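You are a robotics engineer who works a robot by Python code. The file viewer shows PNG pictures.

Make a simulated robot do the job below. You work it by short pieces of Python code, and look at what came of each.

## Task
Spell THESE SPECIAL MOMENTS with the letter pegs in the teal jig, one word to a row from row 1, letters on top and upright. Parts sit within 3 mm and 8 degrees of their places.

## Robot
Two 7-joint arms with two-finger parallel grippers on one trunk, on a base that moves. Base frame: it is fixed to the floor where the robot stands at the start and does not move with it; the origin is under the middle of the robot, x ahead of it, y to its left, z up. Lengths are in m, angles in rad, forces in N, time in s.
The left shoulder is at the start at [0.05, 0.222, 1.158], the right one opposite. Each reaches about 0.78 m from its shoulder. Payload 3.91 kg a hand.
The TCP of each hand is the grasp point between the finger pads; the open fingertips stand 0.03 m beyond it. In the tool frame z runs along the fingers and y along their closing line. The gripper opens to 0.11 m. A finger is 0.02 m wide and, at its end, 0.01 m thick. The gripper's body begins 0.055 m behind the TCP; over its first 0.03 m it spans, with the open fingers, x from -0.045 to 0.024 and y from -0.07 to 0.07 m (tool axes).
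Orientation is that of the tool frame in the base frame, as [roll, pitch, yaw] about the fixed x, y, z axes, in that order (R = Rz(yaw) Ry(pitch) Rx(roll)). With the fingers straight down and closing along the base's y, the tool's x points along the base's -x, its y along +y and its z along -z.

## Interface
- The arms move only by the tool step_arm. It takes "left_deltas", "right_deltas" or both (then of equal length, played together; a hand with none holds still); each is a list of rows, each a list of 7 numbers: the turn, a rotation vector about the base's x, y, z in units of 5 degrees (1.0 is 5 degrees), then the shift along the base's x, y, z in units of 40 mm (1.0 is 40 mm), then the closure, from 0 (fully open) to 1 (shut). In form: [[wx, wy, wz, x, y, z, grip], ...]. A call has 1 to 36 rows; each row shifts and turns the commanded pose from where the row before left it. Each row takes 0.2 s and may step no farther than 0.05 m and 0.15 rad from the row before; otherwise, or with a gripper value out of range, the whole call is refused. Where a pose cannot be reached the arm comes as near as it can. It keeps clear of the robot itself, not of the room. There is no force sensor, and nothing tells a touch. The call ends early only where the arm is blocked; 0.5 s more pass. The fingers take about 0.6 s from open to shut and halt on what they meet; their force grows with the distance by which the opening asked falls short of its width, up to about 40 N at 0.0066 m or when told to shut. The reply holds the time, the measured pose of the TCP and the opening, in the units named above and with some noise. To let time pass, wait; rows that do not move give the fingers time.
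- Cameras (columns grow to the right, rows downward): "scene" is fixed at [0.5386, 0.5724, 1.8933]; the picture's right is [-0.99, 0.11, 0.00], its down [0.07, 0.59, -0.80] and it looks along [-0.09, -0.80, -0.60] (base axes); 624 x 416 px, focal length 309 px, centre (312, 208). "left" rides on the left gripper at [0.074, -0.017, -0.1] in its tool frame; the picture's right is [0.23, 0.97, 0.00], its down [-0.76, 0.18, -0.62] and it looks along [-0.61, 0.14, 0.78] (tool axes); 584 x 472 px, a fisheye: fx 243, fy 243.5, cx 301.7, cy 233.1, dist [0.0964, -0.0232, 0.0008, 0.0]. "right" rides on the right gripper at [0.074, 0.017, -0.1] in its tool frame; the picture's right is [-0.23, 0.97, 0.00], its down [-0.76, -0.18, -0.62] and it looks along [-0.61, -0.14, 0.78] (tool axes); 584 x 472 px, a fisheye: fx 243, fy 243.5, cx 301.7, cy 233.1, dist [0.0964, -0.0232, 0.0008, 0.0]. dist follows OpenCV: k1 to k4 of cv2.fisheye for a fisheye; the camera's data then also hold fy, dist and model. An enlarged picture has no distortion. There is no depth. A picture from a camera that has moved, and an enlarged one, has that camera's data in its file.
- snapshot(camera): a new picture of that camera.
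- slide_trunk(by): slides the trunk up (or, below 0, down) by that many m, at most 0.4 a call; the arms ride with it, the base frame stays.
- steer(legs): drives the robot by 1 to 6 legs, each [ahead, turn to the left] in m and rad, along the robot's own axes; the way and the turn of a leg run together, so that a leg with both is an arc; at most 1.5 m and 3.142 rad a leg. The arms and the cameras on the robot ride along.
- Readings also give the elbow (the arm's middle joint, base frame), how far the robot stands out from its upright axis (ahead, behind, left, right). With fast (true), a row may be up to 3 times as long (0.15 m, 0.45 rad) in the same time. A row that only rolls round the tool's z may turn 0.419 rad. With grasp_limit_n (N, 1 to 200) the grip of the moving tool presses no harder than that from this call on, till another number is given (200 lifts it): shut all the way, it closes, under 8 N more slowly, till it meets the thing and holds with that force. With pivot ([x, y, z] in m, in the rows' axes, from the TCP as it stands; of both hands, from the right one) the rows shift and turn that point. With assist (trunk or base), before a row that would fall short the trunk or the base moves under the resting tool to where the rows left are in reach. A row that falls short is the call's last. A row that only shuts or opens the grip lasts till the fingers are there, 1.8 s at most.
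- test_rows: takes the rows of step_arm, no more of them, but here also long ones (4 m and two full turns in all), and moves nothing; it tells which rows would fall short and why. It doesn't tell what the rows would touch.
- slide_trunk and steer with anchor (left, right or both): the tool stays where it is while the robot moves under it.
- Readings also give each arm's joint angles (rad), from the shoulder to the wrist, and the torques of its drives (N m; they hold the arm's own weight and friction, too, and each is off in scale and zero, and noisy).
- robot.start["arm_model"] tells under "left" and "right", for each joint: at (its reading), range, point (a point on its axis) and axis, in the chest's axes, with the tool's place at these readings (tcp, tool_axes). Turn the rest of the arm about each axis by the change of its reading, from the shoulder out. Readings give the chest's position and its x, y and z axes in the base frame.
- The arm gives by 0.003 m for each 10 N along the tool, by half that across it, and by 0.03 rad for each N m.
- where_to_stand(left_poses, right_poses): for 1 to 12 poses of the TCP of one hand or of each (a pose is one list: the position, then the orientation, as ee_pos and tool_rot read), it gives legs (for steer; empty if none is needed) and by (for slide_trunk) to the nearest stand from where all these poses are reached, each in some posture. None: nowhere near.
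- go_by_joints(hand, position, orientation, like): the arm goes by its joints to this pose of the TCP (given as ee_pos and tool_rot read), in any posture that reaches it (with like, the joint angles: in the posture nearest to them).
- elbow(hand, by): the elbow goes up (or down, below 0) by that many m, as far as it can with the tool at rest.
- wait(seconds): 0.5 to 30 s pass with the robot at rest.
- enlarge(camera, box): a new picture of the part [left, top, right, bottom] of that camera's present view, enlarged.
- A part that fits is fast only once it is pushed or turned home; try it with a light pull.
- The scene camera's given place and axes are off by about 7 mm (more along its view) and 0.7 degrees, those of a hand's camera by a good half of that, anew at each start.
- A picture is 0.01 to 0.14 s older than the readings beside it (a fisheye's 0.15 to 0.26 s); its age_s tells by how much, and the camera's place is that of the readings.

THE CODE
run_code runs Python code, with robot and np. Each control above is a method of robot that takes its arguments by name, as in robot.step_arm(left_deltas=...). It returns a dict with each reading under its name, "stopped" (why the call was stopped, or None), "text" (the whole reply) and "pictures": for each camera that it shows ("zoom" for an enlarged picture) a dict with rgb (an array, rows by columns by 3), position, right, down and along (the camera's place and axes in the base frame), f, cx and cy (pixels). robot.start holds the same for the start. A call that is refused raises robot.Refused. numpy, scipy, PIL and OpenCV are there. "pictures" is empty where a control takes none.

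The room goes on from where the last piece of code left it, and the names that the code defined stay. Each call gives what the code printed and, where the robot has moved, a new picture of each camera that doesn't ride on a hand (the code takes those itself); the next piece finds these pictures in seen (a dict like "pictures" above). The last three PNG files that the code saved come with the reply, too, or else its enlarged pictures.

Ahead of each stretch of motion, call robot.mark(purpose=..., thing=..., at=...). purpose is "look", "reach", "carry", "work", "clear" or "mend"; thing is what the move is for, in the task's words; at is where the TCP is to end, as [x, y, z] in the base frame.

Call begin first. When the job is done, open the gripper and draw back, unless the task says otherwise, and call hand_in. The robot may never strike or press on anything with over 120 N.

Request:
begin()

```text
The code runs in /workdir/runs/start0.
t: 0.0
left_ee_pos: [0.3384, 0.0511, 1.2412]
left_tool_rot: [3.141, 0.001, -3.14]
left_width: 0.1099
left_joint angles: [2.353, 0.386, -1.597, 1.618, -0.824, 1.785, -1.833]
left_joint torques: [9.42, 1.23, 4.62, -3.55, 0.03, 0.03, -0.02]
left_elbow: [0.2505, 0.3138, 1.3545]
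right_ee_pos: [0.3259, -0.3327, 1.0011]
right_tool_rot: [3.141, 0.001, -3.141]
right_width: 0.1099
right_joint angles: [-0.288, 1.93, 0.243, 2.211, 1.815, -1.319, 0.703]
right_joint torques: [6.04, 7.49, 4.86, -0.89, 0.03, -0.03, -0.03]
right_elbow: [0.1004, -0.4984, 1.2579]
trunk travel left (down, up): [-0.4, 0.082]
robot x, y, heading: [0.0004, -0.0011, 0.0]
stands out: [0.383, 0.293, 0.373, 0.572]
chest position: [-0.0001, -0.0004, 1.1576]
chest axes: [[1.0, 0.0, 0.0], [0.0, 1.0, 0.0], [0.0, 0.0, 1.0]]
at 0 s; pictures: scene
```

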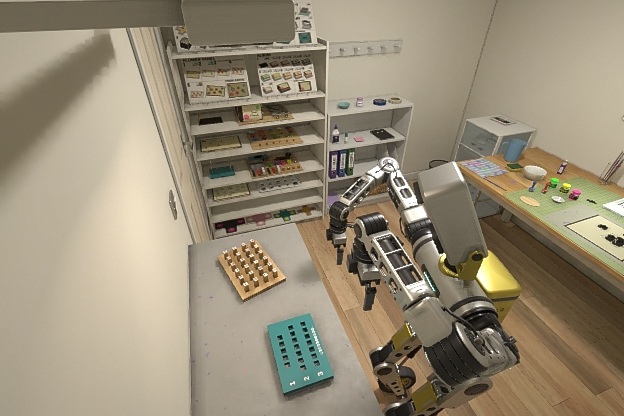

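```python
print(robot.start.keys())
print({k:v for k,v in robot.start.items() if k not in('pictures','text')})
p=robot.start['pictures']
for k,v in p.items(): print(k,{a:b for a,b in v.items() if a!='rgb'})
from PIL import Image
def save(p,name):
    Image.fromarray(p['rgb']).save(name)
z1=robot.enlarge(camera='scene',box=[205,230,305,310])['pictures']['zoom']; save(z1,'z1.png')
z2=robot.enlarge(camera='scene',box=[245,305,365,400])['pictures']['zoom']; save(z2,'z2.png')
print({a:b for a,b in z1.items() if a!='rgb'}, z1['rgb'].shape)
```

```text
dict_keys(['stopped', 'text', 't', 'left_ee_pos', 'left_tool_rot', 'left_width', 'left_joint angles', 'left_joint torques', 'left_elbow', 'right_ee_pos', 'right_tool_rot', 'right_width', 'right_joint angles', 'right_joint torques', 'right_elbow', 'trunk travel left (down, up)', 'robot x, y, heading', 'stands out', 'chest position', 'chest axes', 'pictures', 'arm_model'])
{'stopped': None, 't': 0.0, 'left_ee_pos': [0.3384, 0.0511, 1.2412], 'left_tool_rot': [3.141, 0.001, -3.14], 'left_width': 0.1099, 'left_joint angles': [2.353, 0.386, -1.597, 1.618, -0.824, 1.785, -1.833], 'left_joint torques': [9.42, 1.23, 4.62, -3.55, 0.03, 0.03, -0.02], 'left_elbow': [0.2505, 0.3138, 1.3545], 'right_ee_pos': [0.3259, -0.3327, 1.0011], 'right_tool_rot': [3.141, 0.001, -3.141], 'right_width': 0.1099, 'right_joint angles': [-0.288, 1.93, 0.243, 2.211, 1.815, -1.319, 0.703], 'right_joint torques': [6.04, 7.49, 4.86, -0.89, 0.03, -0.03, -0.03], 'right_elbow': [0.1004, -0.4984, 1.2579], 'trunk travel left (down, up)': [-0.4, 0.082], 'robot x, y, heading': [0.0004, -0.0011, 0.0], 'stands out': [0.383, 0.293, 0.373, 0.572], 'chest position': [-0.0001, -0.0004, 1.1576], 'chest axes': [[1.0, 0.0, 0.0], [0.0, 1.0, 0.0], [0.0, 0.0, 1.0]], 'arm_model': {'left':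 {'at': [2.35253, 0.38502, -1.59767, 1.61862, -0.82345, 1.786, -1.83242], 'range': [[-1.15192, 2.96706], [-0.40143, 2.56563], [-2.56563, 2.56563], [0.03491, 2.51327], [-2.86234, 2.86234], [-2.00713, 2.00713], [-3.00197, 3.00197]], 'point': [[0.05, 0.1578, 0.0], [0.05, 0.2222, 0.0], [0.1087, 0.2558, 0.0583], [0.2515, 0.3155, 0.1992], [0.2883, 0.2352, 0.2322], [0.3379, 0.0504, 0.2741], [0.3379, 0.0504, 0.2191]], 'axis': [[0.0, -1.0, 0.0], [-0.7045, 0.0, 0.7097], [-0.6578, -0.3756, -0.6529], [0.697, 0.0249, -0.7166], [-0.2537, 0.9433, -0.214], [0.9657, 0.2597, -0.0002], [0.0, 0.0006, 1.0]], 'slides': [False, False, False, False, False, False, False], 'tcp': [0.3379, 0.0503, 0.0841], 'tool_axes': [[-1.0, -0.001, 0.0], [-0.001, 1.0, -0.0006], [0.0, -0.0006, -1.0]]}, 'right': {'at': [-0.28798, 1.92964, 0.24295, 2.21081, 1.81549, -1.31912, 0.70372], 'range': [[-1.15192, 2.96706], [-0.40143, 2.56563], [-2.56563, 2.56563], [0.03491, 2.51327], [-2.86234, 2.86234], [-2.00713, 2.00713], [-3.00197, 3.00197]], 'point': [[0.05, -0.1578, 0.0], [0.05, -0.2222, 0.0], [0.0589, -0.3058, 0.0301], [0.0996, -0.4992, 0.099], [0.1811, -0.4554, 0.0807], [0.3257, -0.3326, 0.032], [0.3257, -0.3326, -0.023]], 'axis': [[0.0, -1.0, 0.0], [-0.9588, 0.0, 0.284], [0.0997, -0.9363, 0.3367], [0.0274, 0.3408, 0.9397], [0.7382, 0.627, -0.2489], [0.6473, -0.7622, -0.0002], [0.0, 0.0002, -1.0]], 'slides': [False, False, False, False, False, False, False], 'tcp': [0.3256, -0.3326, -0.158], 'tool_axes': [[-1.0, -0.0004, 0.0], [-0.0004, 1.0, 0.0002], [0.0, 0.0002, -1.0]]}}}
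scene {'position': array([0.5386, 0.5724, 1.8933]), 'right': array([-0.994 ,  0.1095,  0.    ]), 'down': array([ 0.0656,  0.595 , -0.8011]), 'along': array([-0.0877, -0.7963, -0.5986]), 'f': 308.6, 'cx': 312.0, 'cy': 208.0, 'age_s': 0.086}
right {'position': array([ 0.2522, -0.3152,  1.1003]), 'right': array([2.270e-01, 9.738e-01, 6.000e-04]), 'down': array([ 0.7614, -0.1779,  0.6234]), 'along': array([ 0.6072, -0.1411, -0.7819]), 'f': 243.0, 'cx': 301.7, 'cy': 233.1, 'fy': 243.5, 'dist': array([ 0.0964, -0.0232,  0.0008,  0.    ]), 'model': 'fisheye', 'age_s': 0.229}
left {'position': array([0.2654, 0.033 , 1.3434]), 'right': array([-2.279e-01,  9.736e-01,  2.000e-04]), 'down': array([0.7618, 0.1782, 0.6229]), 'along': array([ 0.6064,  0.1422, -0.7823]), 'f': 243.0, 'cx': 301.7, 'cy': 233.1, 'fy': 243.5, 'dist': array([ 0.0964, -0.0232,  0.0008,  0.    ]), 'model': 'fisheye', 'age_s': 0.227}
{'position': array([0.5386, 0.5724, 1.8933]), 'right': array([-0.994 ,  0.1095,  0.    ]), 'down': array([ 0.0656,  0.595 , -0.8011]), 'along': array([-0.0877, -0.7963, -0.5986]), 'f': 1604.7, 'cx': 608.4, 'cy': -114.4, 'age_s': 0.086} (416, 624, 3)
at 0 s; pictures: z1.png, z2.png
```

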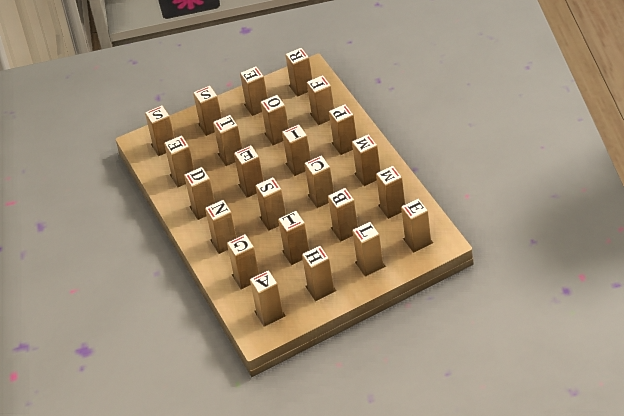

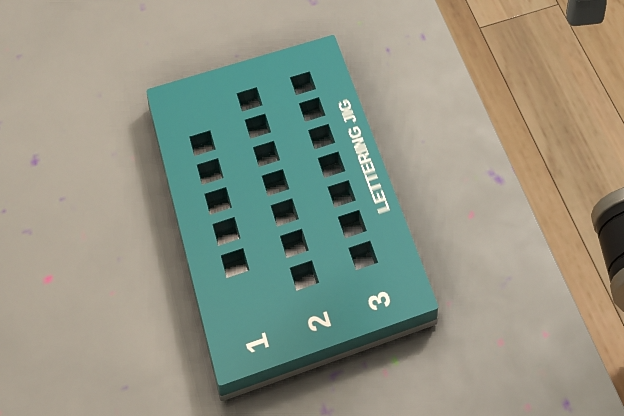

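```python
l=robot.snapshot(camera='left')['pictures']['left']; save(l,'l.png')
r=robot.snapshot(camera='right')['pictures']['right']; save(r,'r.png')
z=robot.enlarge(camera='scene',box=[215,236,290,296])['pictures']['zoom']
Image.fromarray(z['rgb']).resize((1248,832),Image.LANCZOS).save('z1b.png')
```

```text
at 0 s; pictures: l.png, r.png, z1b.png
```

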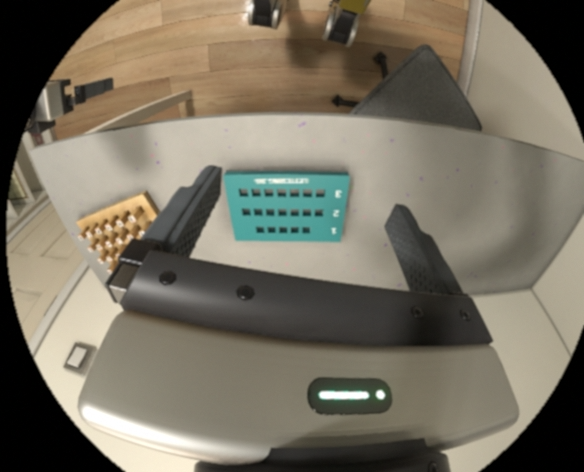

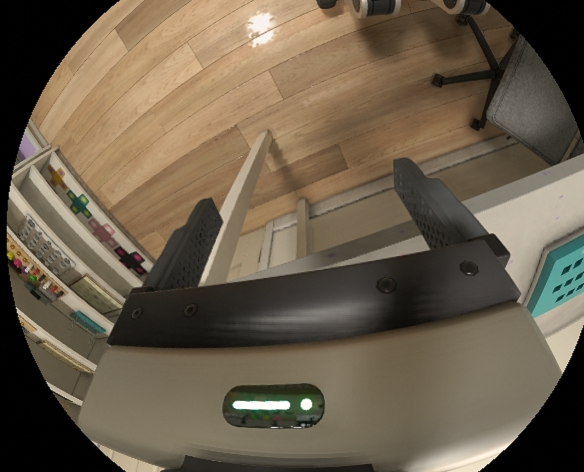

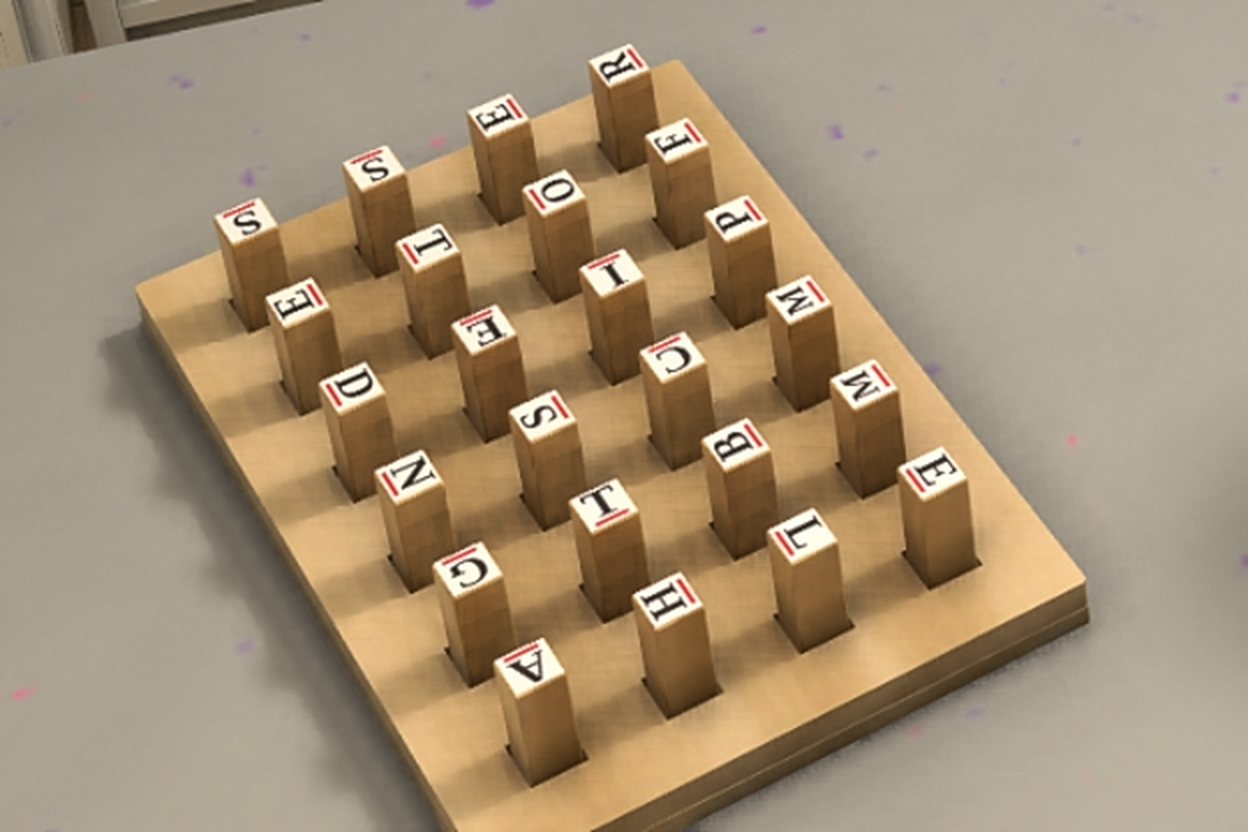

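```python
def zoom(cam,box,name=None,scale=1):
    z=robot.enlarge(camera=cam,box=box)['pictures']['zoom']
    if name:
        im=Image.fromarray(z['rgb'])
        if scale!=1: im=im.resize((int(im.width*scale),int(im.height*scale)),Image.BICUBIC)
        im.save(name)
    return z
zr=zoom('scene',[205,234,309,303],'a.png',2)
zj=zoom('scene',[232,308,367,398],'b.png',2)
zl=zoom('left',[215,150,360,267],'c.png',2)
for z in (zr,zj,zl): print({a:b for a,b in z.items() if a!='rgb'}, z['rgb'].shape)
```

```text
{'position': array([0.5386, 0.5724, 1.8933]), 'right': array([-0.994 ,  0.1095,  0.    ]), 'down': array([ 0.0656,  0.595 , -0.8011]), 'along': array([-0.0877, -0.7963, -0.5986]), 'f': 1851.6, 'cx': 642.0, 'cy': -155.0, 'age_s': 0.086} (416, 624, 3)
{'position': array([0.5386, 0.5724, 1.8933]), 'right': array([-0.994 ,  0.1095,  0.    ]), 'down': array([ 0.0656,  0.595 , -0.8011]), 'along': array([-0.0877, -0.7963, -0.5986]), 'f': 1426.4, 'cx': 369.8, 'cy': -462.2, 'age_s': 0.086} (416, 624, 3)
{'position': array([0.2654, 0.033 , 1.3434]), 'right': array([-2.279e-01,  9.736e-01,  2.000e-04]), 'down': array([0.7618, 0.1782, 0.6229]), 'along': array([ 0.6064,  0.1422, -0.7823]), 'f': 927.6, 'cx': 351.6, 'cy': 393.4, 'age_s': 0.227} (584, 584, 3)
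at 0 s; pictures: a.png, b.png, c.png
```

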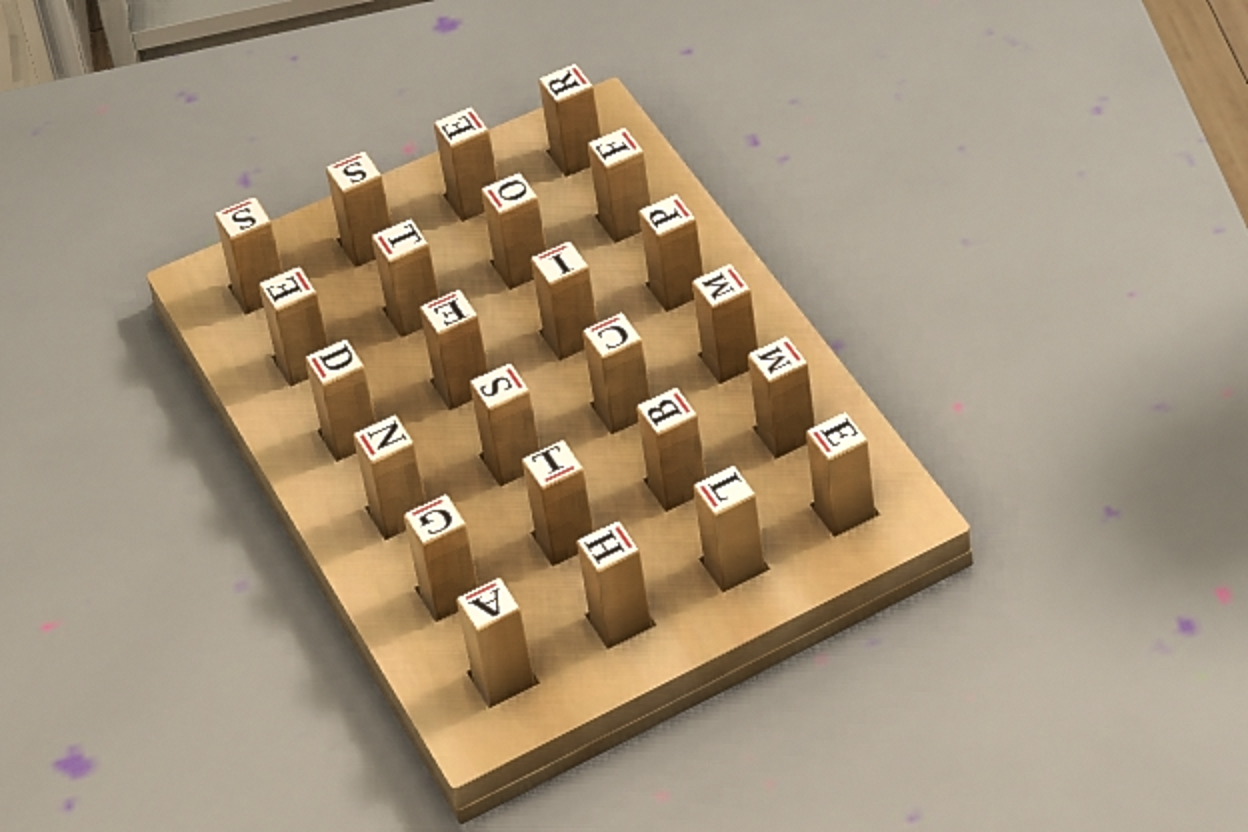

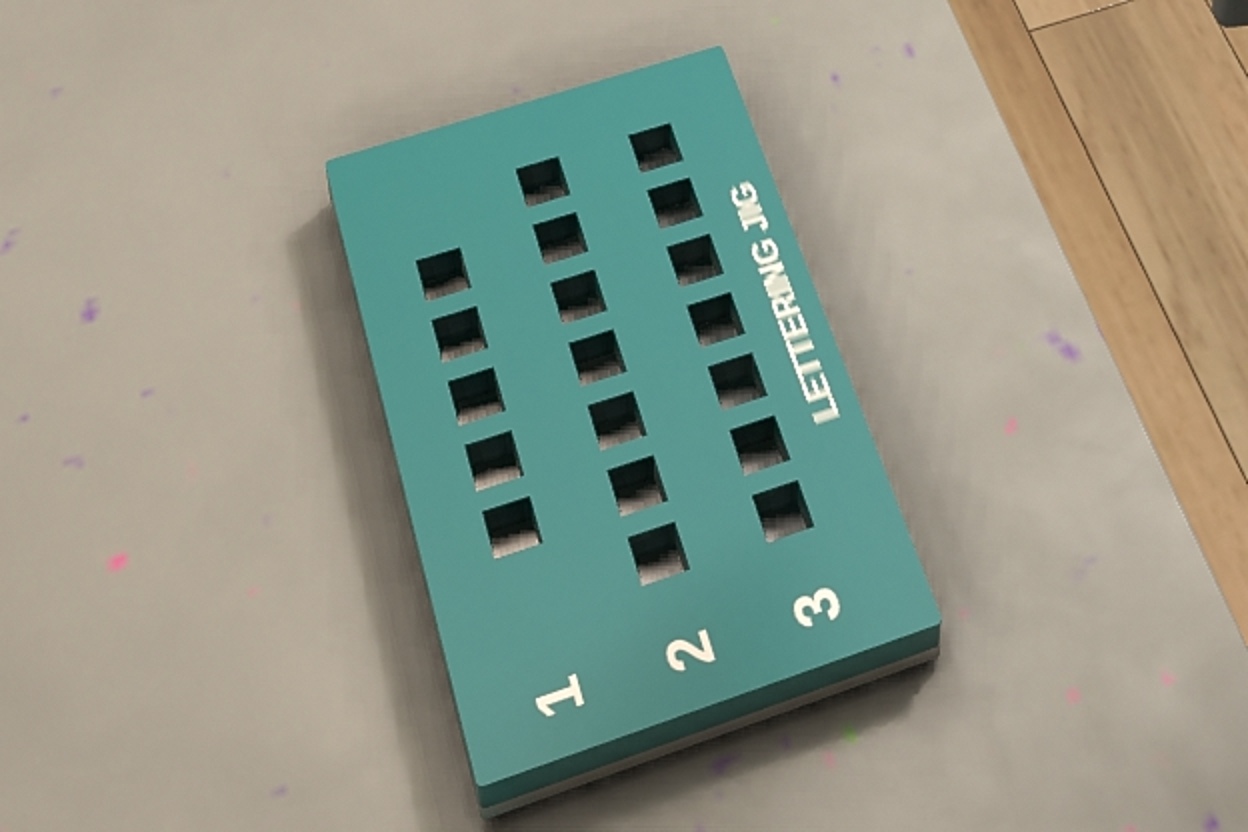

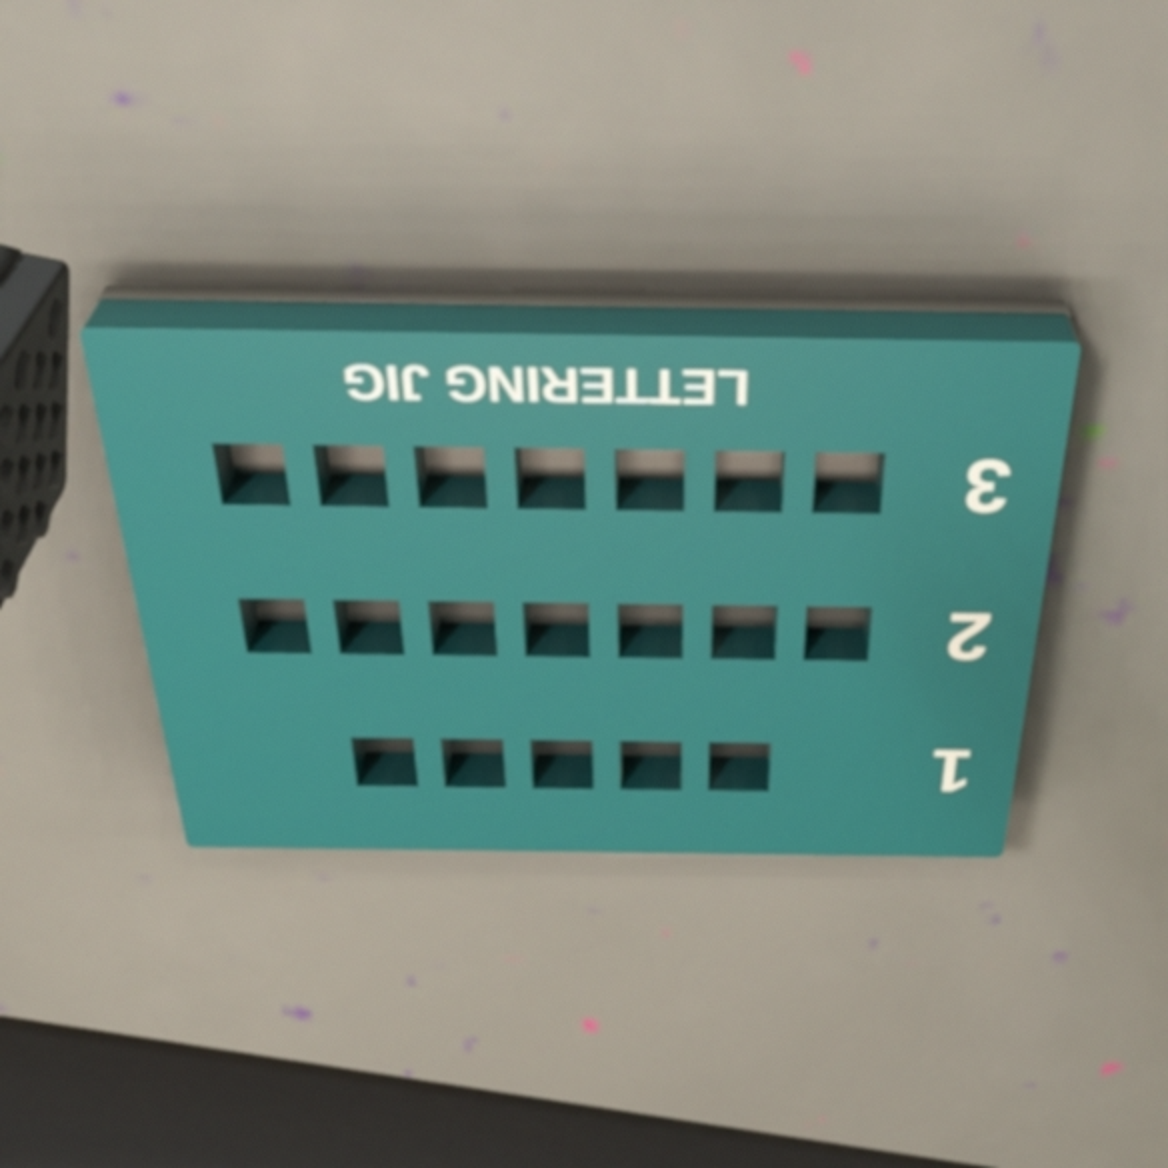

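```python
import cv2
from scipy.optimize import least_squares
from scipy.spatial.transform import Rotation as Rot
np.set_printoptions(precision=4,suppress=True,linewidth=160)
def axes(p):
    M=np.array([p['right'],p['down'],p['along']]).T
    U,_,Vt=np.linalg.svd(M); return U@Vt
def ray(p,u,v):
    M=axes(p)
    if p.get('model')=='fisheye':
        K=np.array([[p['f'],0,p['cx']],[0,p['fy'],p['cy']],[0,0,1]])
        x,y=(u-p['cx'])/p['f'],(v-p['cy'])/p['fy']
        td=np.hypot(x,y); k=p['dist']; th=td
        for i in range(20):
            th=td/(1+k[0]*th**2+k[1]*th**4+k[2]*th**6+k[3]*th**8)
        d=np.array([x/td*np.sin(th),y/td*np.sin(th),np.cos(th)])
    else:
        d=np.array([(u-p['cx'])/p['f'],(v-p['cy'])/p['f'],1.])
    d=M@d
    return np.array(p['position']),d/np.linalg.norm(d)
def tri(rays):
    A=np.zeros((3,3));b=np.zeros(3)
    for o,d in rays:
        P=np.eye(3)-np.outer(d,d);A+=P;b+=P@o
    X=np.linalg.solve(A,b)
    return X,[np.linalg.norm(np.cross(X-o,d)) for o,d in rays]
def onz(p,u,v,z):
    o,d=ray(p,u,v); return o+d*(z-o[2])/d[2]
pairs={'far right':((326,161),(187,846)),'near right':((721,45),(82,327)),'near left':((941,623),(1081,343)),'far left':((478,787),(1003,856)),
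'h30':((783,511),(848,482)),'h36':((656,147),(251,474)),'h10':((512,527),(739,766)),'h14':((443,274),(384,762))}
for k,(a,b) in pairs.items():
    print(k,tri([ray(zj,a[0]/2,a[1]/2),ray(zl,b[0]/2,b[1]/2)]))
zl2=zoom('left',[70,185,170,285],'c.png',2)
print({a:b for a,b in zl2.items() if a!='rgb'})
```

```text
far right (array([ 0.6215, -0.0323,  0.9555]), [np.float64(0.0032304828550238146), np.float64(0.003230482855023739)])
near right (array([ 0.4732, -0.0647,  0.9549]), [np.float64(0.0037898680418765843), np.float64(0.0037898680418764485)])
near left (array([0.4248, 0.1538, 0.9593]), [np.float64(0.004046527743236732), np.float64(0.004046527743236761)])
far left (array([0.5727, 0.1862, 0.9582]), [np.float64(0.004121451274560875), np.float64(0.004121451274560785)])
h30 (array([0.4706, 0.113 , 0.9583]), [np.float64(0.0038988659251599604), np.float64(0.0038988659251599847)])
h36 (array([ 0.5013, -0.0244,  0.9559]), [np.float64(0.003561483773308737), np.float64(0.003561483773308668)])
h10 (array([0.5593, 0.1084, 0.9573]), [np.float64(0.003879383310018582), np.float64(0.0038793833100185617)])
h14 (array([0.5799, 0.0168, 0.9559]), [np.float64(0.0035250936121030453), np.float64(0.0035250936121030605)])
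{'position': array([0.2654, 0.033 , 1.3434]), 'right': array([-0.2279,  0.9736,  0.0002]), 'down': array([0.7618, 0.1782, 0.6229]), 'along': array([ 0.6064,  0.1422, -0.7823]), 'f': 846.3, 'cx': 1078.4, 'cy': 282.7, 'age_s': 0.227}
at 0 s; pictures: c.png
```

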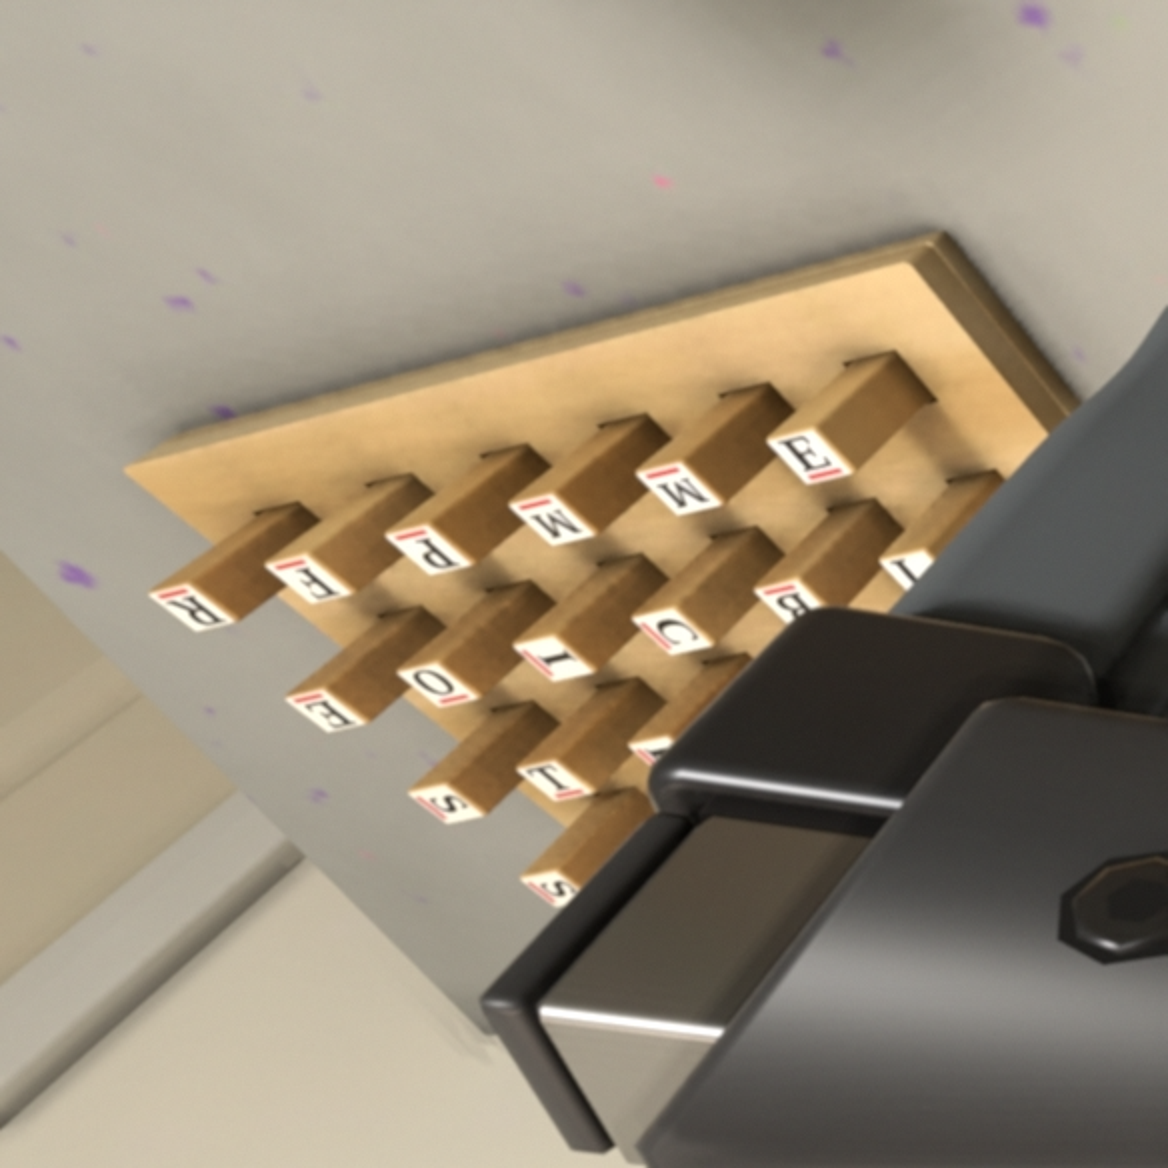

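```python
pairs={'R':((566,81),(192,610)),'F':((615,147),(308,581)),'P':((667,215),(429,551)),'M1':((721,285),(552,520)),'M2':((777,358),(678,488)),'E':((836,433),(810,455)),
'E0':((461,126),(325,710)),'O':((509,192),(437,686)),'I':((560,261),(553,659)),'C':((612,333),(673,630)),'S1':((354,170),(446,803)),'T':((400,240),(554,779)),
'rack near right':((616,77),(124,469)),'rack near left':((969,529),(910,262)),'rack near left bottom':((972,562),(944,231)),
'blob1':((958,408),(662,182)),'blob2':((1186,626),(1034,16)),'blob3':((446,24),(76,575))}
for k,(a,b) in pairs.items():
    print(k,tri([ray(zr,a[0]/2,a[1]/2),ray(zl2,b[0]/2,b[1]/2)]))
for k,(a,b) in {'tb1':((119,562),(590,1025)),'tb2':((89,311),(297,1013)),'tb3':((1063,346),(800,62)),'tb4':((908,50),(122,98))}.items():
    print(k,tri([ray(zj,a[0]/2,a[1]/2),ray(zl,b[0]/2,b[1]/2)]))
tops={(0,0):(243,216),(0,1):(354,170),(0,2):(461,126),(0,3):(566,81),
(1,0):(287,287),(1,1):(400,240),(1,2):(509,192),(1,3):(615,147),
(2,0):(334,360),(2,1):(448,310),(2,2):(560,261),(2,3):(667,215),
(3,0):(383,438),(3,1):(499,385),(3,2):(612,333),(3,3):(721,285),
(4,0):(435,518),(4,1):(553,462),(4,2):(667,410),(4,3):(777,358),
(5,0):(488,602),(5,1):(608,544),(5,2):(724,488),(5,3):(836,433)}
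for k,(u,v) in tops.items(): print(k,onz(zr,u/2,v/2,0.985))
```

```text
R (array([ 0.6882, -0.4344,  0.9805]), [np.float64(0.0010305075797131399), np.float64(0.0010305075797132762)])
F (array([ 0.6695, -0.3986,  0.98  ]), [np.float64(0.0009468551680370225), np.float64(0.0009468551680370246)])
P (array([ 0.6504, -0.3624,  0.9799]), [np.float64(0.0011795057712732152), np.float64(0.0011795057712731284)])
M1 (array([ 0.6314, -0.3266,  0.9798]), [np.float64(0.001461229447486243), np.float64(0.0014612294474862578)])
M2 (array([ 0.6125, -0.2909,  0.9795]), [np.float64(0.0017311157183205893), np.float64(0.0017311157183207684)])
E (array([ 0.5932, -0.2547,  0.9798]), [np.float64(0.0024319500494442907), np.float64(0.0024319500494443375)])
E0 (array([ 0.7244, -0.4159,  0.9795]), [np.float64(0.0010589079154405103), np.float64(0.00105890791544049)])
O (array([ 0.7053, -0.3793,  0.9803]), [np.float64(0.0012294049913274467), np.float64(0.0012294049913275675)])
I (array([ 0.686 , -0.343 ,  0.9805]), [np.float64(0.0015594056403118422), np.float64(0.0015594056403120734)])
C (array([ 0.6672, -0.3073,  0.9799]), [np.float64(0.0020632696691602675), np.float64(0.002063269669160262)])
S1 (array([ 0.76  , -0.3963,  0.9801]), [np.float64(0.0014457234465114696), np.float64(0.001445723446511007)])
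T (array([ 0.7413, -0.3604,  0.9795]), [np.float64(0.0013392881099723835), np.float64(0.001339288109972425)])
rack near right (array([ 0.6758, -0.4765,  0.9428]), [np.float64(0.0009060277515466775), np.float64(0.0009060277515466334)])
rack near left (array([ 0.5524, -0.2414,  0.9433]), [np.float64(0.0023833498144923086), np.float64(0.0023833498144926833)])
rack near left bottom (array([ 0.5522, -0.2418,  0.9263]), [np.float64(0.002407079148357634), np.float64(0.002407079148357749)])
blob1 (array([ 0.5545, -0.313 ,  0.9243]), [np.float64(0.0015871884526888792), np.float64(0.0015871884526887836)])
blob2 (array([ 0.4837, -0.2083,  0.9254]), [np.float64(0.0026509544206895206), np.float64(0.002650954420689421)])
blob3 (array([ 0.7454, -0.5353,  0.9241]), [np.float64(0.0006766680565578047), np.float64(0.0006766680565578134)])
tb1 (array([0.6905, 0.0927, 0.9311]), [np.float64(0.0035789166698783), np.float64(0.0035789166698781795)])
tb2 (array([0.7074, 0.0015, 0.9298]), [np.float64(0.0033500549377160098), np.float64(0.00335005493771616)])
tb3 (array([0.373 , 0.076 , 0.9772]), [np.float64(0.0018537723786448972), np.float64(0.001853772378644808)])
tb4 (array([ 0.4087, -0.0493,  0.9718]), [np.float64(0.0020494194831839826), np.float64(0.0020494194831839566)])
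(0, 0) [ 0.7949 -0.3744  0.985 ]
(0, 1) [ 0.759  -0.3931  0.985 ]
(0, 2) [ 0.7233 -0.4115  0.985 ]
(0, 3) [ 0.6874 -0.431   0.985 ]
(1, 0) [ 0.7763 -0.3385  0.985 ]
(1, 1) [ 0.7403 -0.3568  0.985 ]
(1, 2) [ 0.7046 -0.3762  0.985 ]
(1, 3) [ 0.6688 -0.3947  0.985 ]
(2, 0) [ 0.7575 -0.3032  0.985 ]
(2, 1) [ 0.7217 -0.3219  0.985 ]
(2, 2) [ 0.6854 -0.3407  0.985 ]
(2, 3) [ 0.6498 -0.3589  0.985 ]
(3, 0) [ 0.7385 -0.267   0.985 ]
(3, 1) [ 0.7027 -0.286   0.985 ]
(3, 2) [ 0.6667 -0.3053  0.985 ]
(3, 3) [ 0.631  -0.3234  0.985 ]
(4, 0) [ 0.7194 -0.2315  0.985 ]
(4, 1) [ 0.6836 -0.2508  0.985 ]
(4, 2) [ 0.6478 -0.2691  0.985 ]
(4, 3) [ 0.6122 -0.288   0.985 ]
(5, 0) [ 0.7008 -0.196   0.985 ]
(5, 1) [ 0.6648 -0.215   0.985 ]
(5, 2) [ 0.629  -0.2339  0.985 ]
(5, 3) [ 0.5933 -0.2532  0.985 ]
at 0 s; pictures: none, as the robot has not moved
```

```python
sc=robot.start['pictures']['scene']
for uv in [(295,223),(340,325),(383,415),(190,245),(191,415)]: print(uv,onz(sc,*uv,0.927))
for uv in [(40,146),(100,131),(200,116),(300,113),(400,118),(500,134),(570,155)]: print('L',uv,onz(l,*uv,0.927))
print('floor things, right cam')
for n,uv in [('leg foot',(266,133)),('leg2',(302,200)),('caster',(438,81)),('caster2',(476,124)),('caster3',(465,20)),('wheel',(377,10)),('wheel2',(465,5))]: print(n,onz(r,*uv,0.0))
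for n,uv in [('leg foot',(190,93)),('caster',(337,102)),('caster2',(380,57)),('wheel',(264,22)),('wheel2',(340,40))]: print('L',n,onz(l,*uv,0.0))
print(tri([ray(l,428,45),ray(r,489,110)]),tri([ray(l,428,45),ray(r,530,30)]))
zoom('scene',[330,150,560,416],'a.png',2)
zoom('left',[180,0,500,180],'b.png',2)
zoom('right',[290,0,584,200],'c.png',2);
```

```text
(295, 223) [ 0.4935 -0.5998  0.927 ]
(340, 325) [ 0.3747 -0.0281  0.927 ]
(383, 415) [0.3069 0.256  0.927 ]
(190, 245) [ 0.9742 -0.4963  0.927 ]
(191, 415) [0.833 0.198 0.927]
L (40, 146) [ 0.4743 -0.5484  0.927 ]
L (100, 131) [ 0.4283 -0.3383  0.927 ]
L (200, 116) [ 0.3792 -0.1187  0.927 ]
L (300, 113) [0.3437 0.0486 0.927 ]
L (400, 118) [0.3052 0.2152 0.927 ]
L (500, 134) [0.2553 0.4337 0.927 ]
L (570, 155) [0.2005 0.6936 0.927 ]
floor things, right cam
leg foot [ 0.5078 -0.5397  0.    ]
leg2 [ 0.8912 -0.4619  0.    ]
caster [0.4114 0.264  0.    ]
caster2 [0.6328 0.4806 0.    ]
caster3 [0.1423 0.4212 0.    ]
wheel [0.0914 0.0247 0.    ]
wheel2 [0.0746 0.4293 0.    ]
L leg foot [ 0.5121 -0.5225  0.    ]
L caster [0.4137 0.2575 0.    ]
L caster2 [0.1261 0.4021 0.    ]
L wheel [ 0.1035 -0.1883  0.    ]
L wheel2 [0.1071 0.1861 0.    ]
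(array([0.2608, 0.0951, 0.826 ]), [np.float64(0.1782078852048488), np.float64(0.17820788520484868)]) (array([0.1299, 0.4154, 0.4247]), [np.float64(0.06591142207534441), np.float64(0.06591142207534442)])
at 0 s; pictures: a.png, b.png, c.png
```

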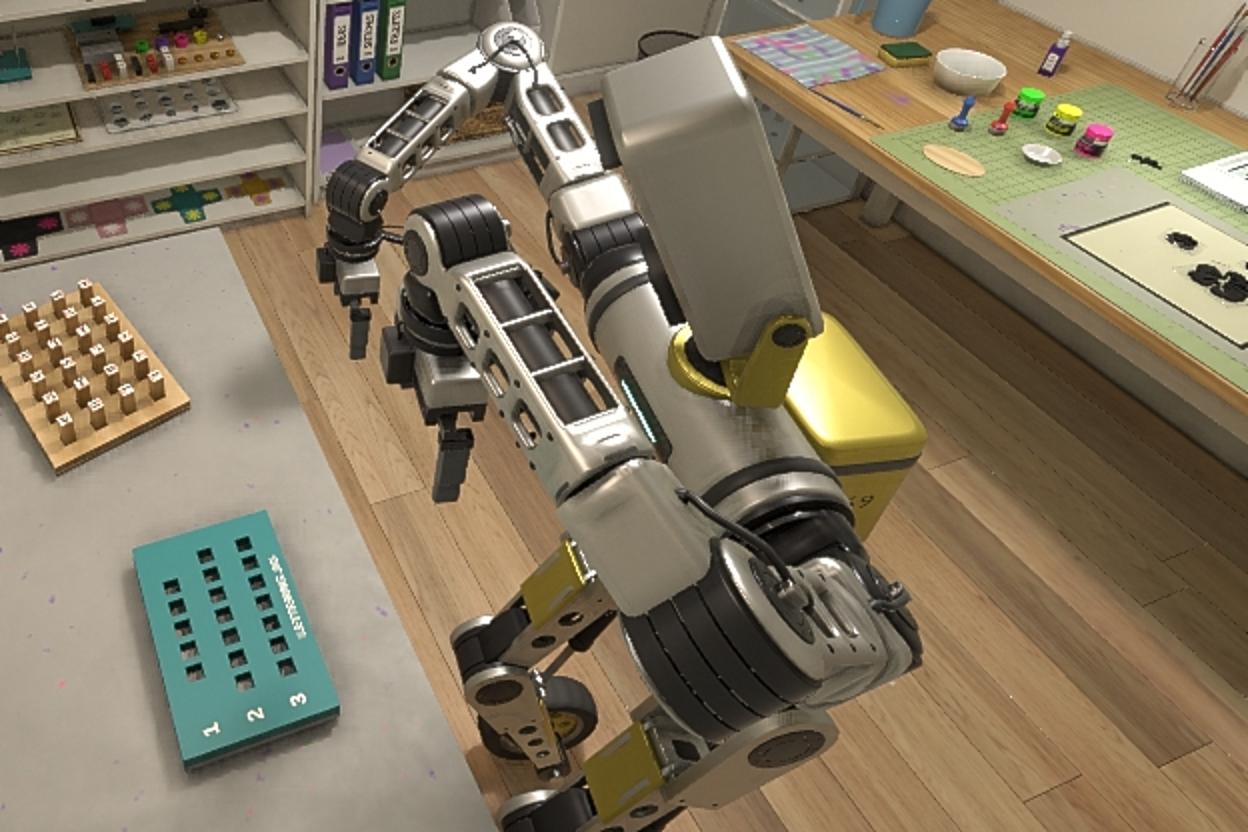

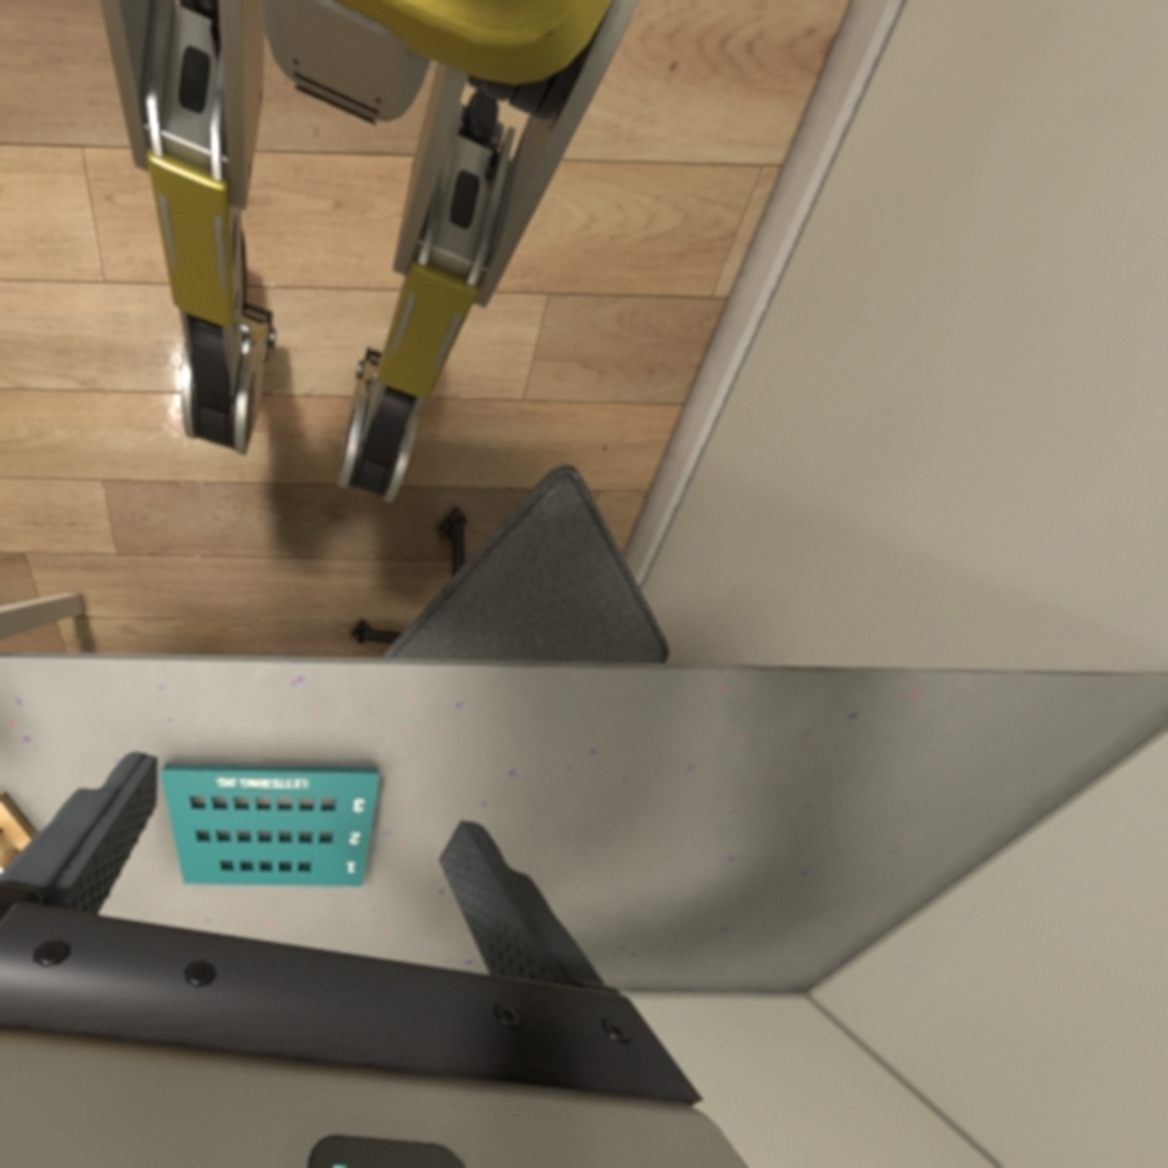

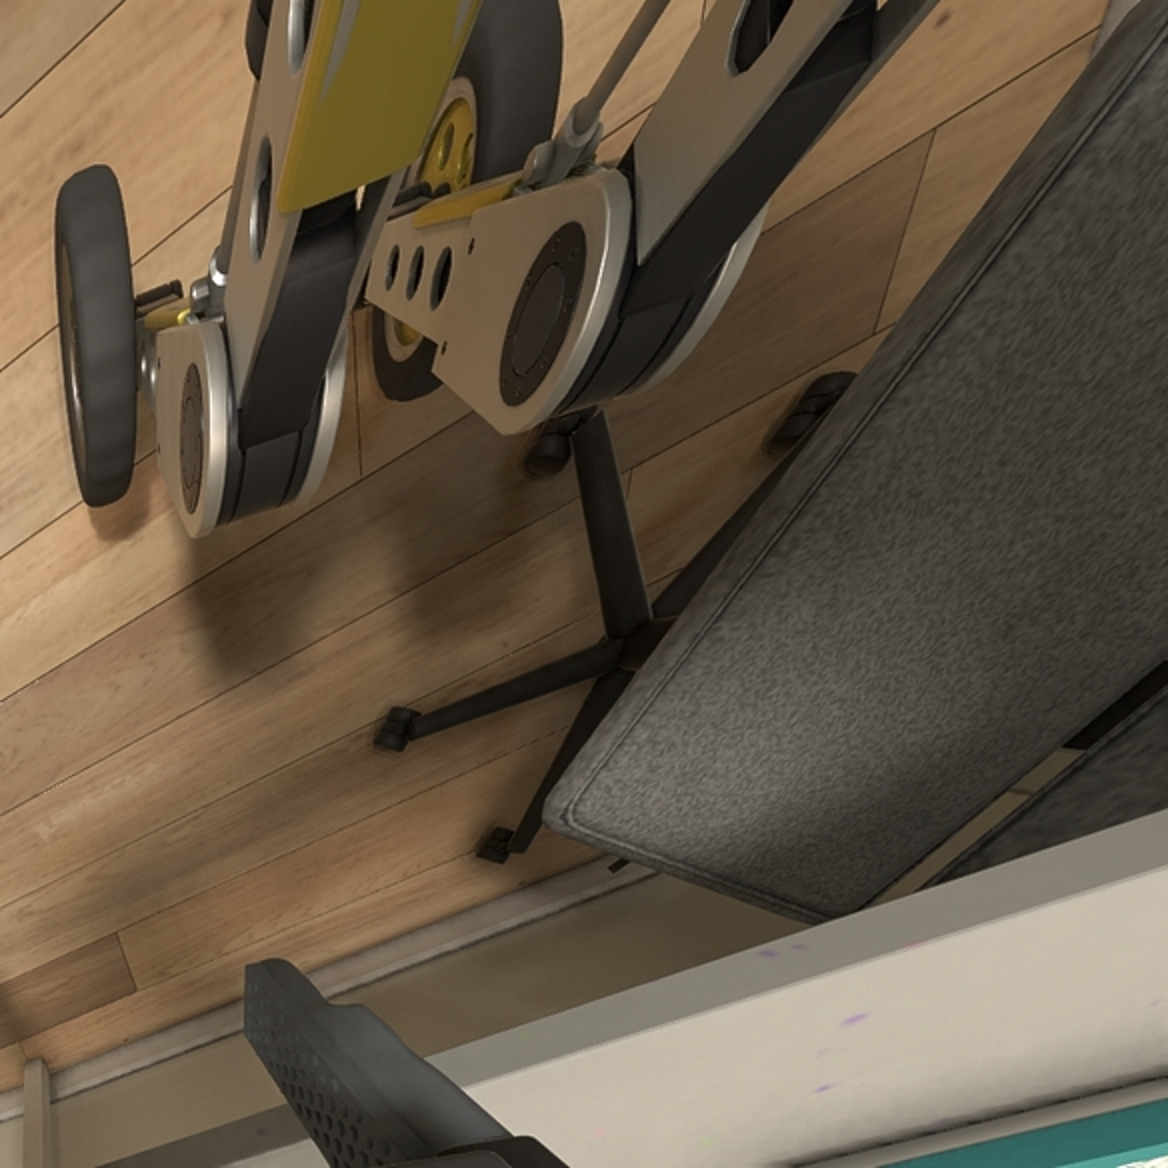

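```python
zb=zoom('left',[180,0,500,180]); zc=zoom('right',[290,0,584,200]); za=zoom('scene',[330,150,560,416])
def T(*a): return tri([ray(z,u/2,v/2) for z,(u,v) in a])
print('caster',T((zb,(357,632)),(zc,(392,730))))
print('right knee',T((zb,(188,437)),(zc,(200,536))))
print('left knee',T((zb,(343,486)),(zc,(510,435))))
print('yellow R',T((zb,(176,312)),(zc,(280,211))))
for z in (0.40,0.45,0.5):
    print(z,'seat corner L',onz(zb,568/2,467/2,z),onz(zb,388/2,657/2,z),'R',onz(zc,545/2,820/2,z),onz(zc,1137/2,5/2,z))
for i in range(6):
    s=robot.snapshot(camera='right'); print({k:v for k,v in s.items() if k not in('pictures','text')}, s['pictures']['right']['position'],s['pictures']['right']['along'])
zoom('left',[220,0,400,70],'a.png',1.5)
zoom('scene',[380,230,530,416],'b.png',2);
```

```text
caster (array([0.4061, 0.2416, 0.0317]), [np.float64(0.001156862200046823), np.float64(0.0011568622000467696)])
right knee (array([ 0.1744, -0.156 ,  0.4556]), [np.float64(0.0010873894208975274), np.float64(0.0010873894208974966)])
left knee (array([0.1713, 0.0894, 0.432 ]), [np.float64(1.4969585251680459e-05), np.float64(1.4969585251670747e-05)])
yellow R (array([ 0.0905, -0.1465,  0.5958]), [np.float64(0.004198640935458981), np.float64(0.004198640935458989)])
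0.4 seat corner L [0.061  0.4476 0.4   ] [0.396  0.2606 0.4   ] R [0.4802 0.2363 0.4   ] [0.0717 0.438  0.4   ]
0.45 seat corner L [0.0719 0.4256 0.45  ] [0.3891 0.2485 0.45  ] R [0.464  0.1969 0.45  ] [0.0846 0.3842 0.45  ]
0.5 seat corner L [0.0827 0.4036 0.5   ] [0.3821 0.2364 0.5   ] R [0.4477 0.1575 0.5   ] [0.0975 0.3305 0.5   ]
{'stopped': None, 'taken': ''} [ 0.2522 -0.3152  1.1003] [ 0.6072 -0.1411 -0.7819]
{'stopped': None, 'taken': ''} [ 0.2522 -0.3152  1.1003] [ 0.6072 -0.1411 -0.7819]
{'stopped': None, 'taken': ''} [ 0.2522 -0.3152  1.1003] [ 0.6072 -0.1411 -0.7819]
{'stopped': None, 'taken': ''} [ 0.2522 -0.3152  1.1003] [ 0.6072 -0.1411 -0.7819]
{'stopped': None, 'taken': ''} [ 0.2522 -0.3152  1.1003] [ 0.6072 -0.1411 -0.7819]
{'stopped': None, 'taken': ''} [ 0.2522 -0.3152  1.1003] [ 0.6072 -0.1411 -0.7819]
at 0 s; pictures: a.png, b.png
```

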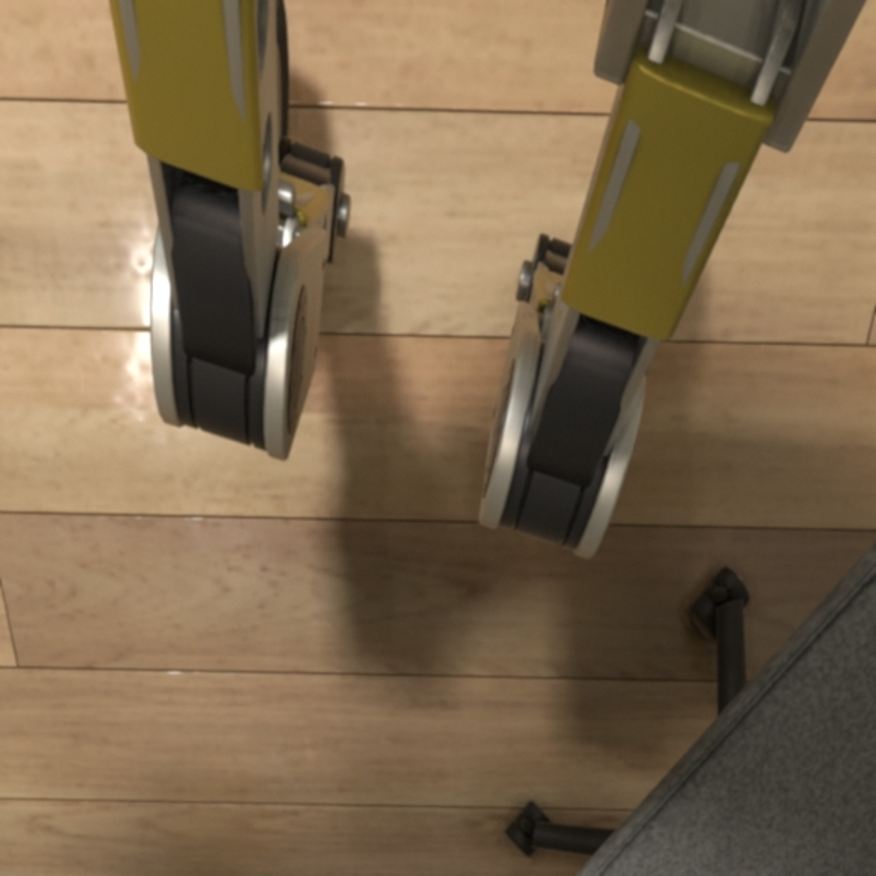

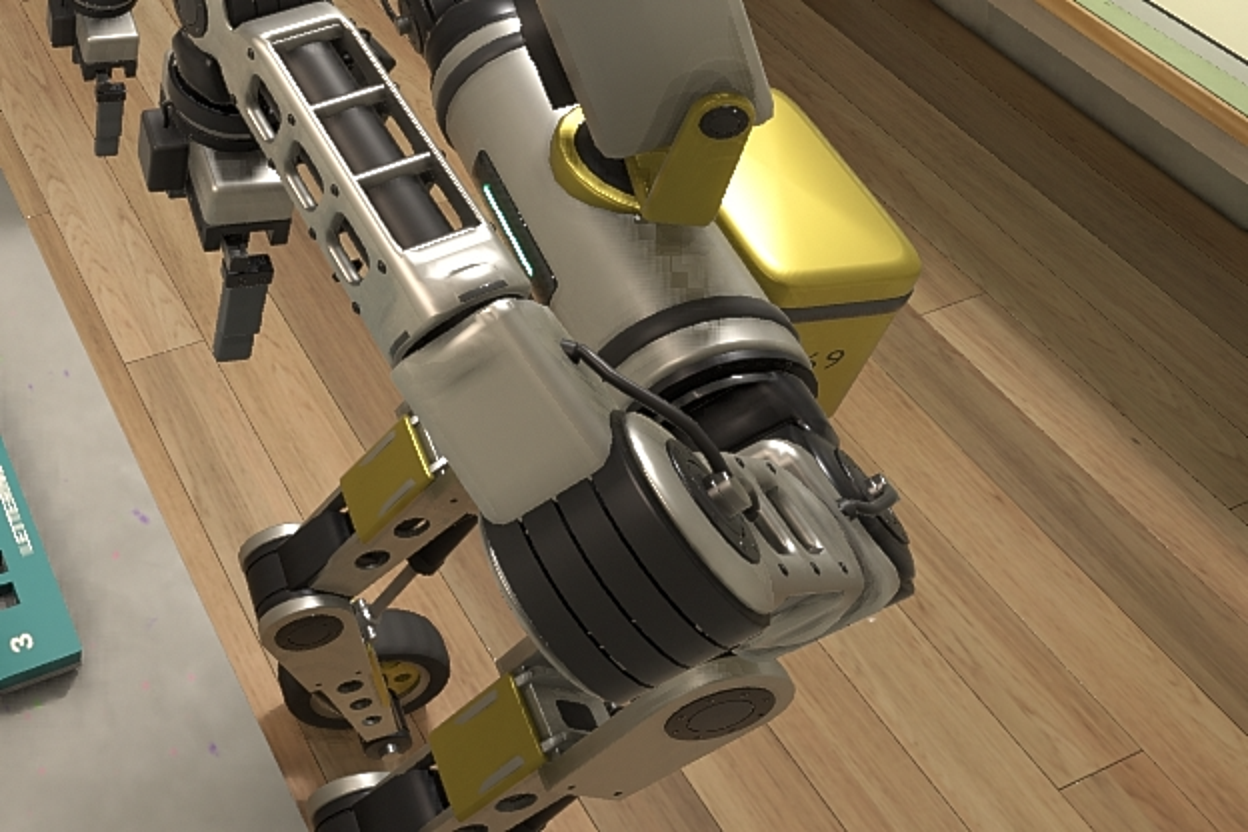

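```python
for z in (0.88,0.93,1.0,1.1): print('yellow silhouette',z,onz(zb,500/2,82/2,z),onz(zb,385/2,122/2,z))
def Rtool(phi):
    return Rot.from_euler('xyz',[np.pi,0,np.pi+np.radians(phi)]).as_matrix()
def pose(p,phi): return list(map(float,p))+list(map(float,Rot.from_matrix(Rtool(phi)).as_euler('xyz')))
P=[pose((0.796,-0.378,0.975),27.8),pose((0.796,-0.378,1.05),27.8),pose((0.777,-0.342,0.975),117.8),pose((0.594,-0.255,0.975),-62.2),pose((0.559,0.108,0.98),102.5),pose((0.47,0.113,0.98),102.5),pose((0.515,0.123,0.98),-77.5),pose((0.5,-0.024,0.98),-77.5)]
print(robot.where_to_stand(right_poses=P)['text'])
zf0=zoom('right',[130,110,520,310],'a.png',2)
zf1=zoom('right',[140,185,240,285],'b.png',2)
zf2=zoom('right',[385,150,485,250],'c.png',2)
```

```text
yellow silhouette 0.88 [0.0357 0.0991 0.88  ] [0.0619 0.0392 0.88  ]
yellow silhouette 0.93 [0.0605 0.092  0.93  ] [0.0839 0.0386 0.93  ]
yellow silhouette 1.0 [0.0952 0.082  1.    ] [0.1146 0.0376 1.    ]
yellow silhouette 1.1 [0.1447 0.0677 1.1   ] [0.1585 0.0363 1.1   ]
legs: [[0.0, -0.321], [0.2372, 0.0], [0.0, 0.583]]
by: 0.0
at 0 s; pictures: scene, a.png, b.png, c.png
```

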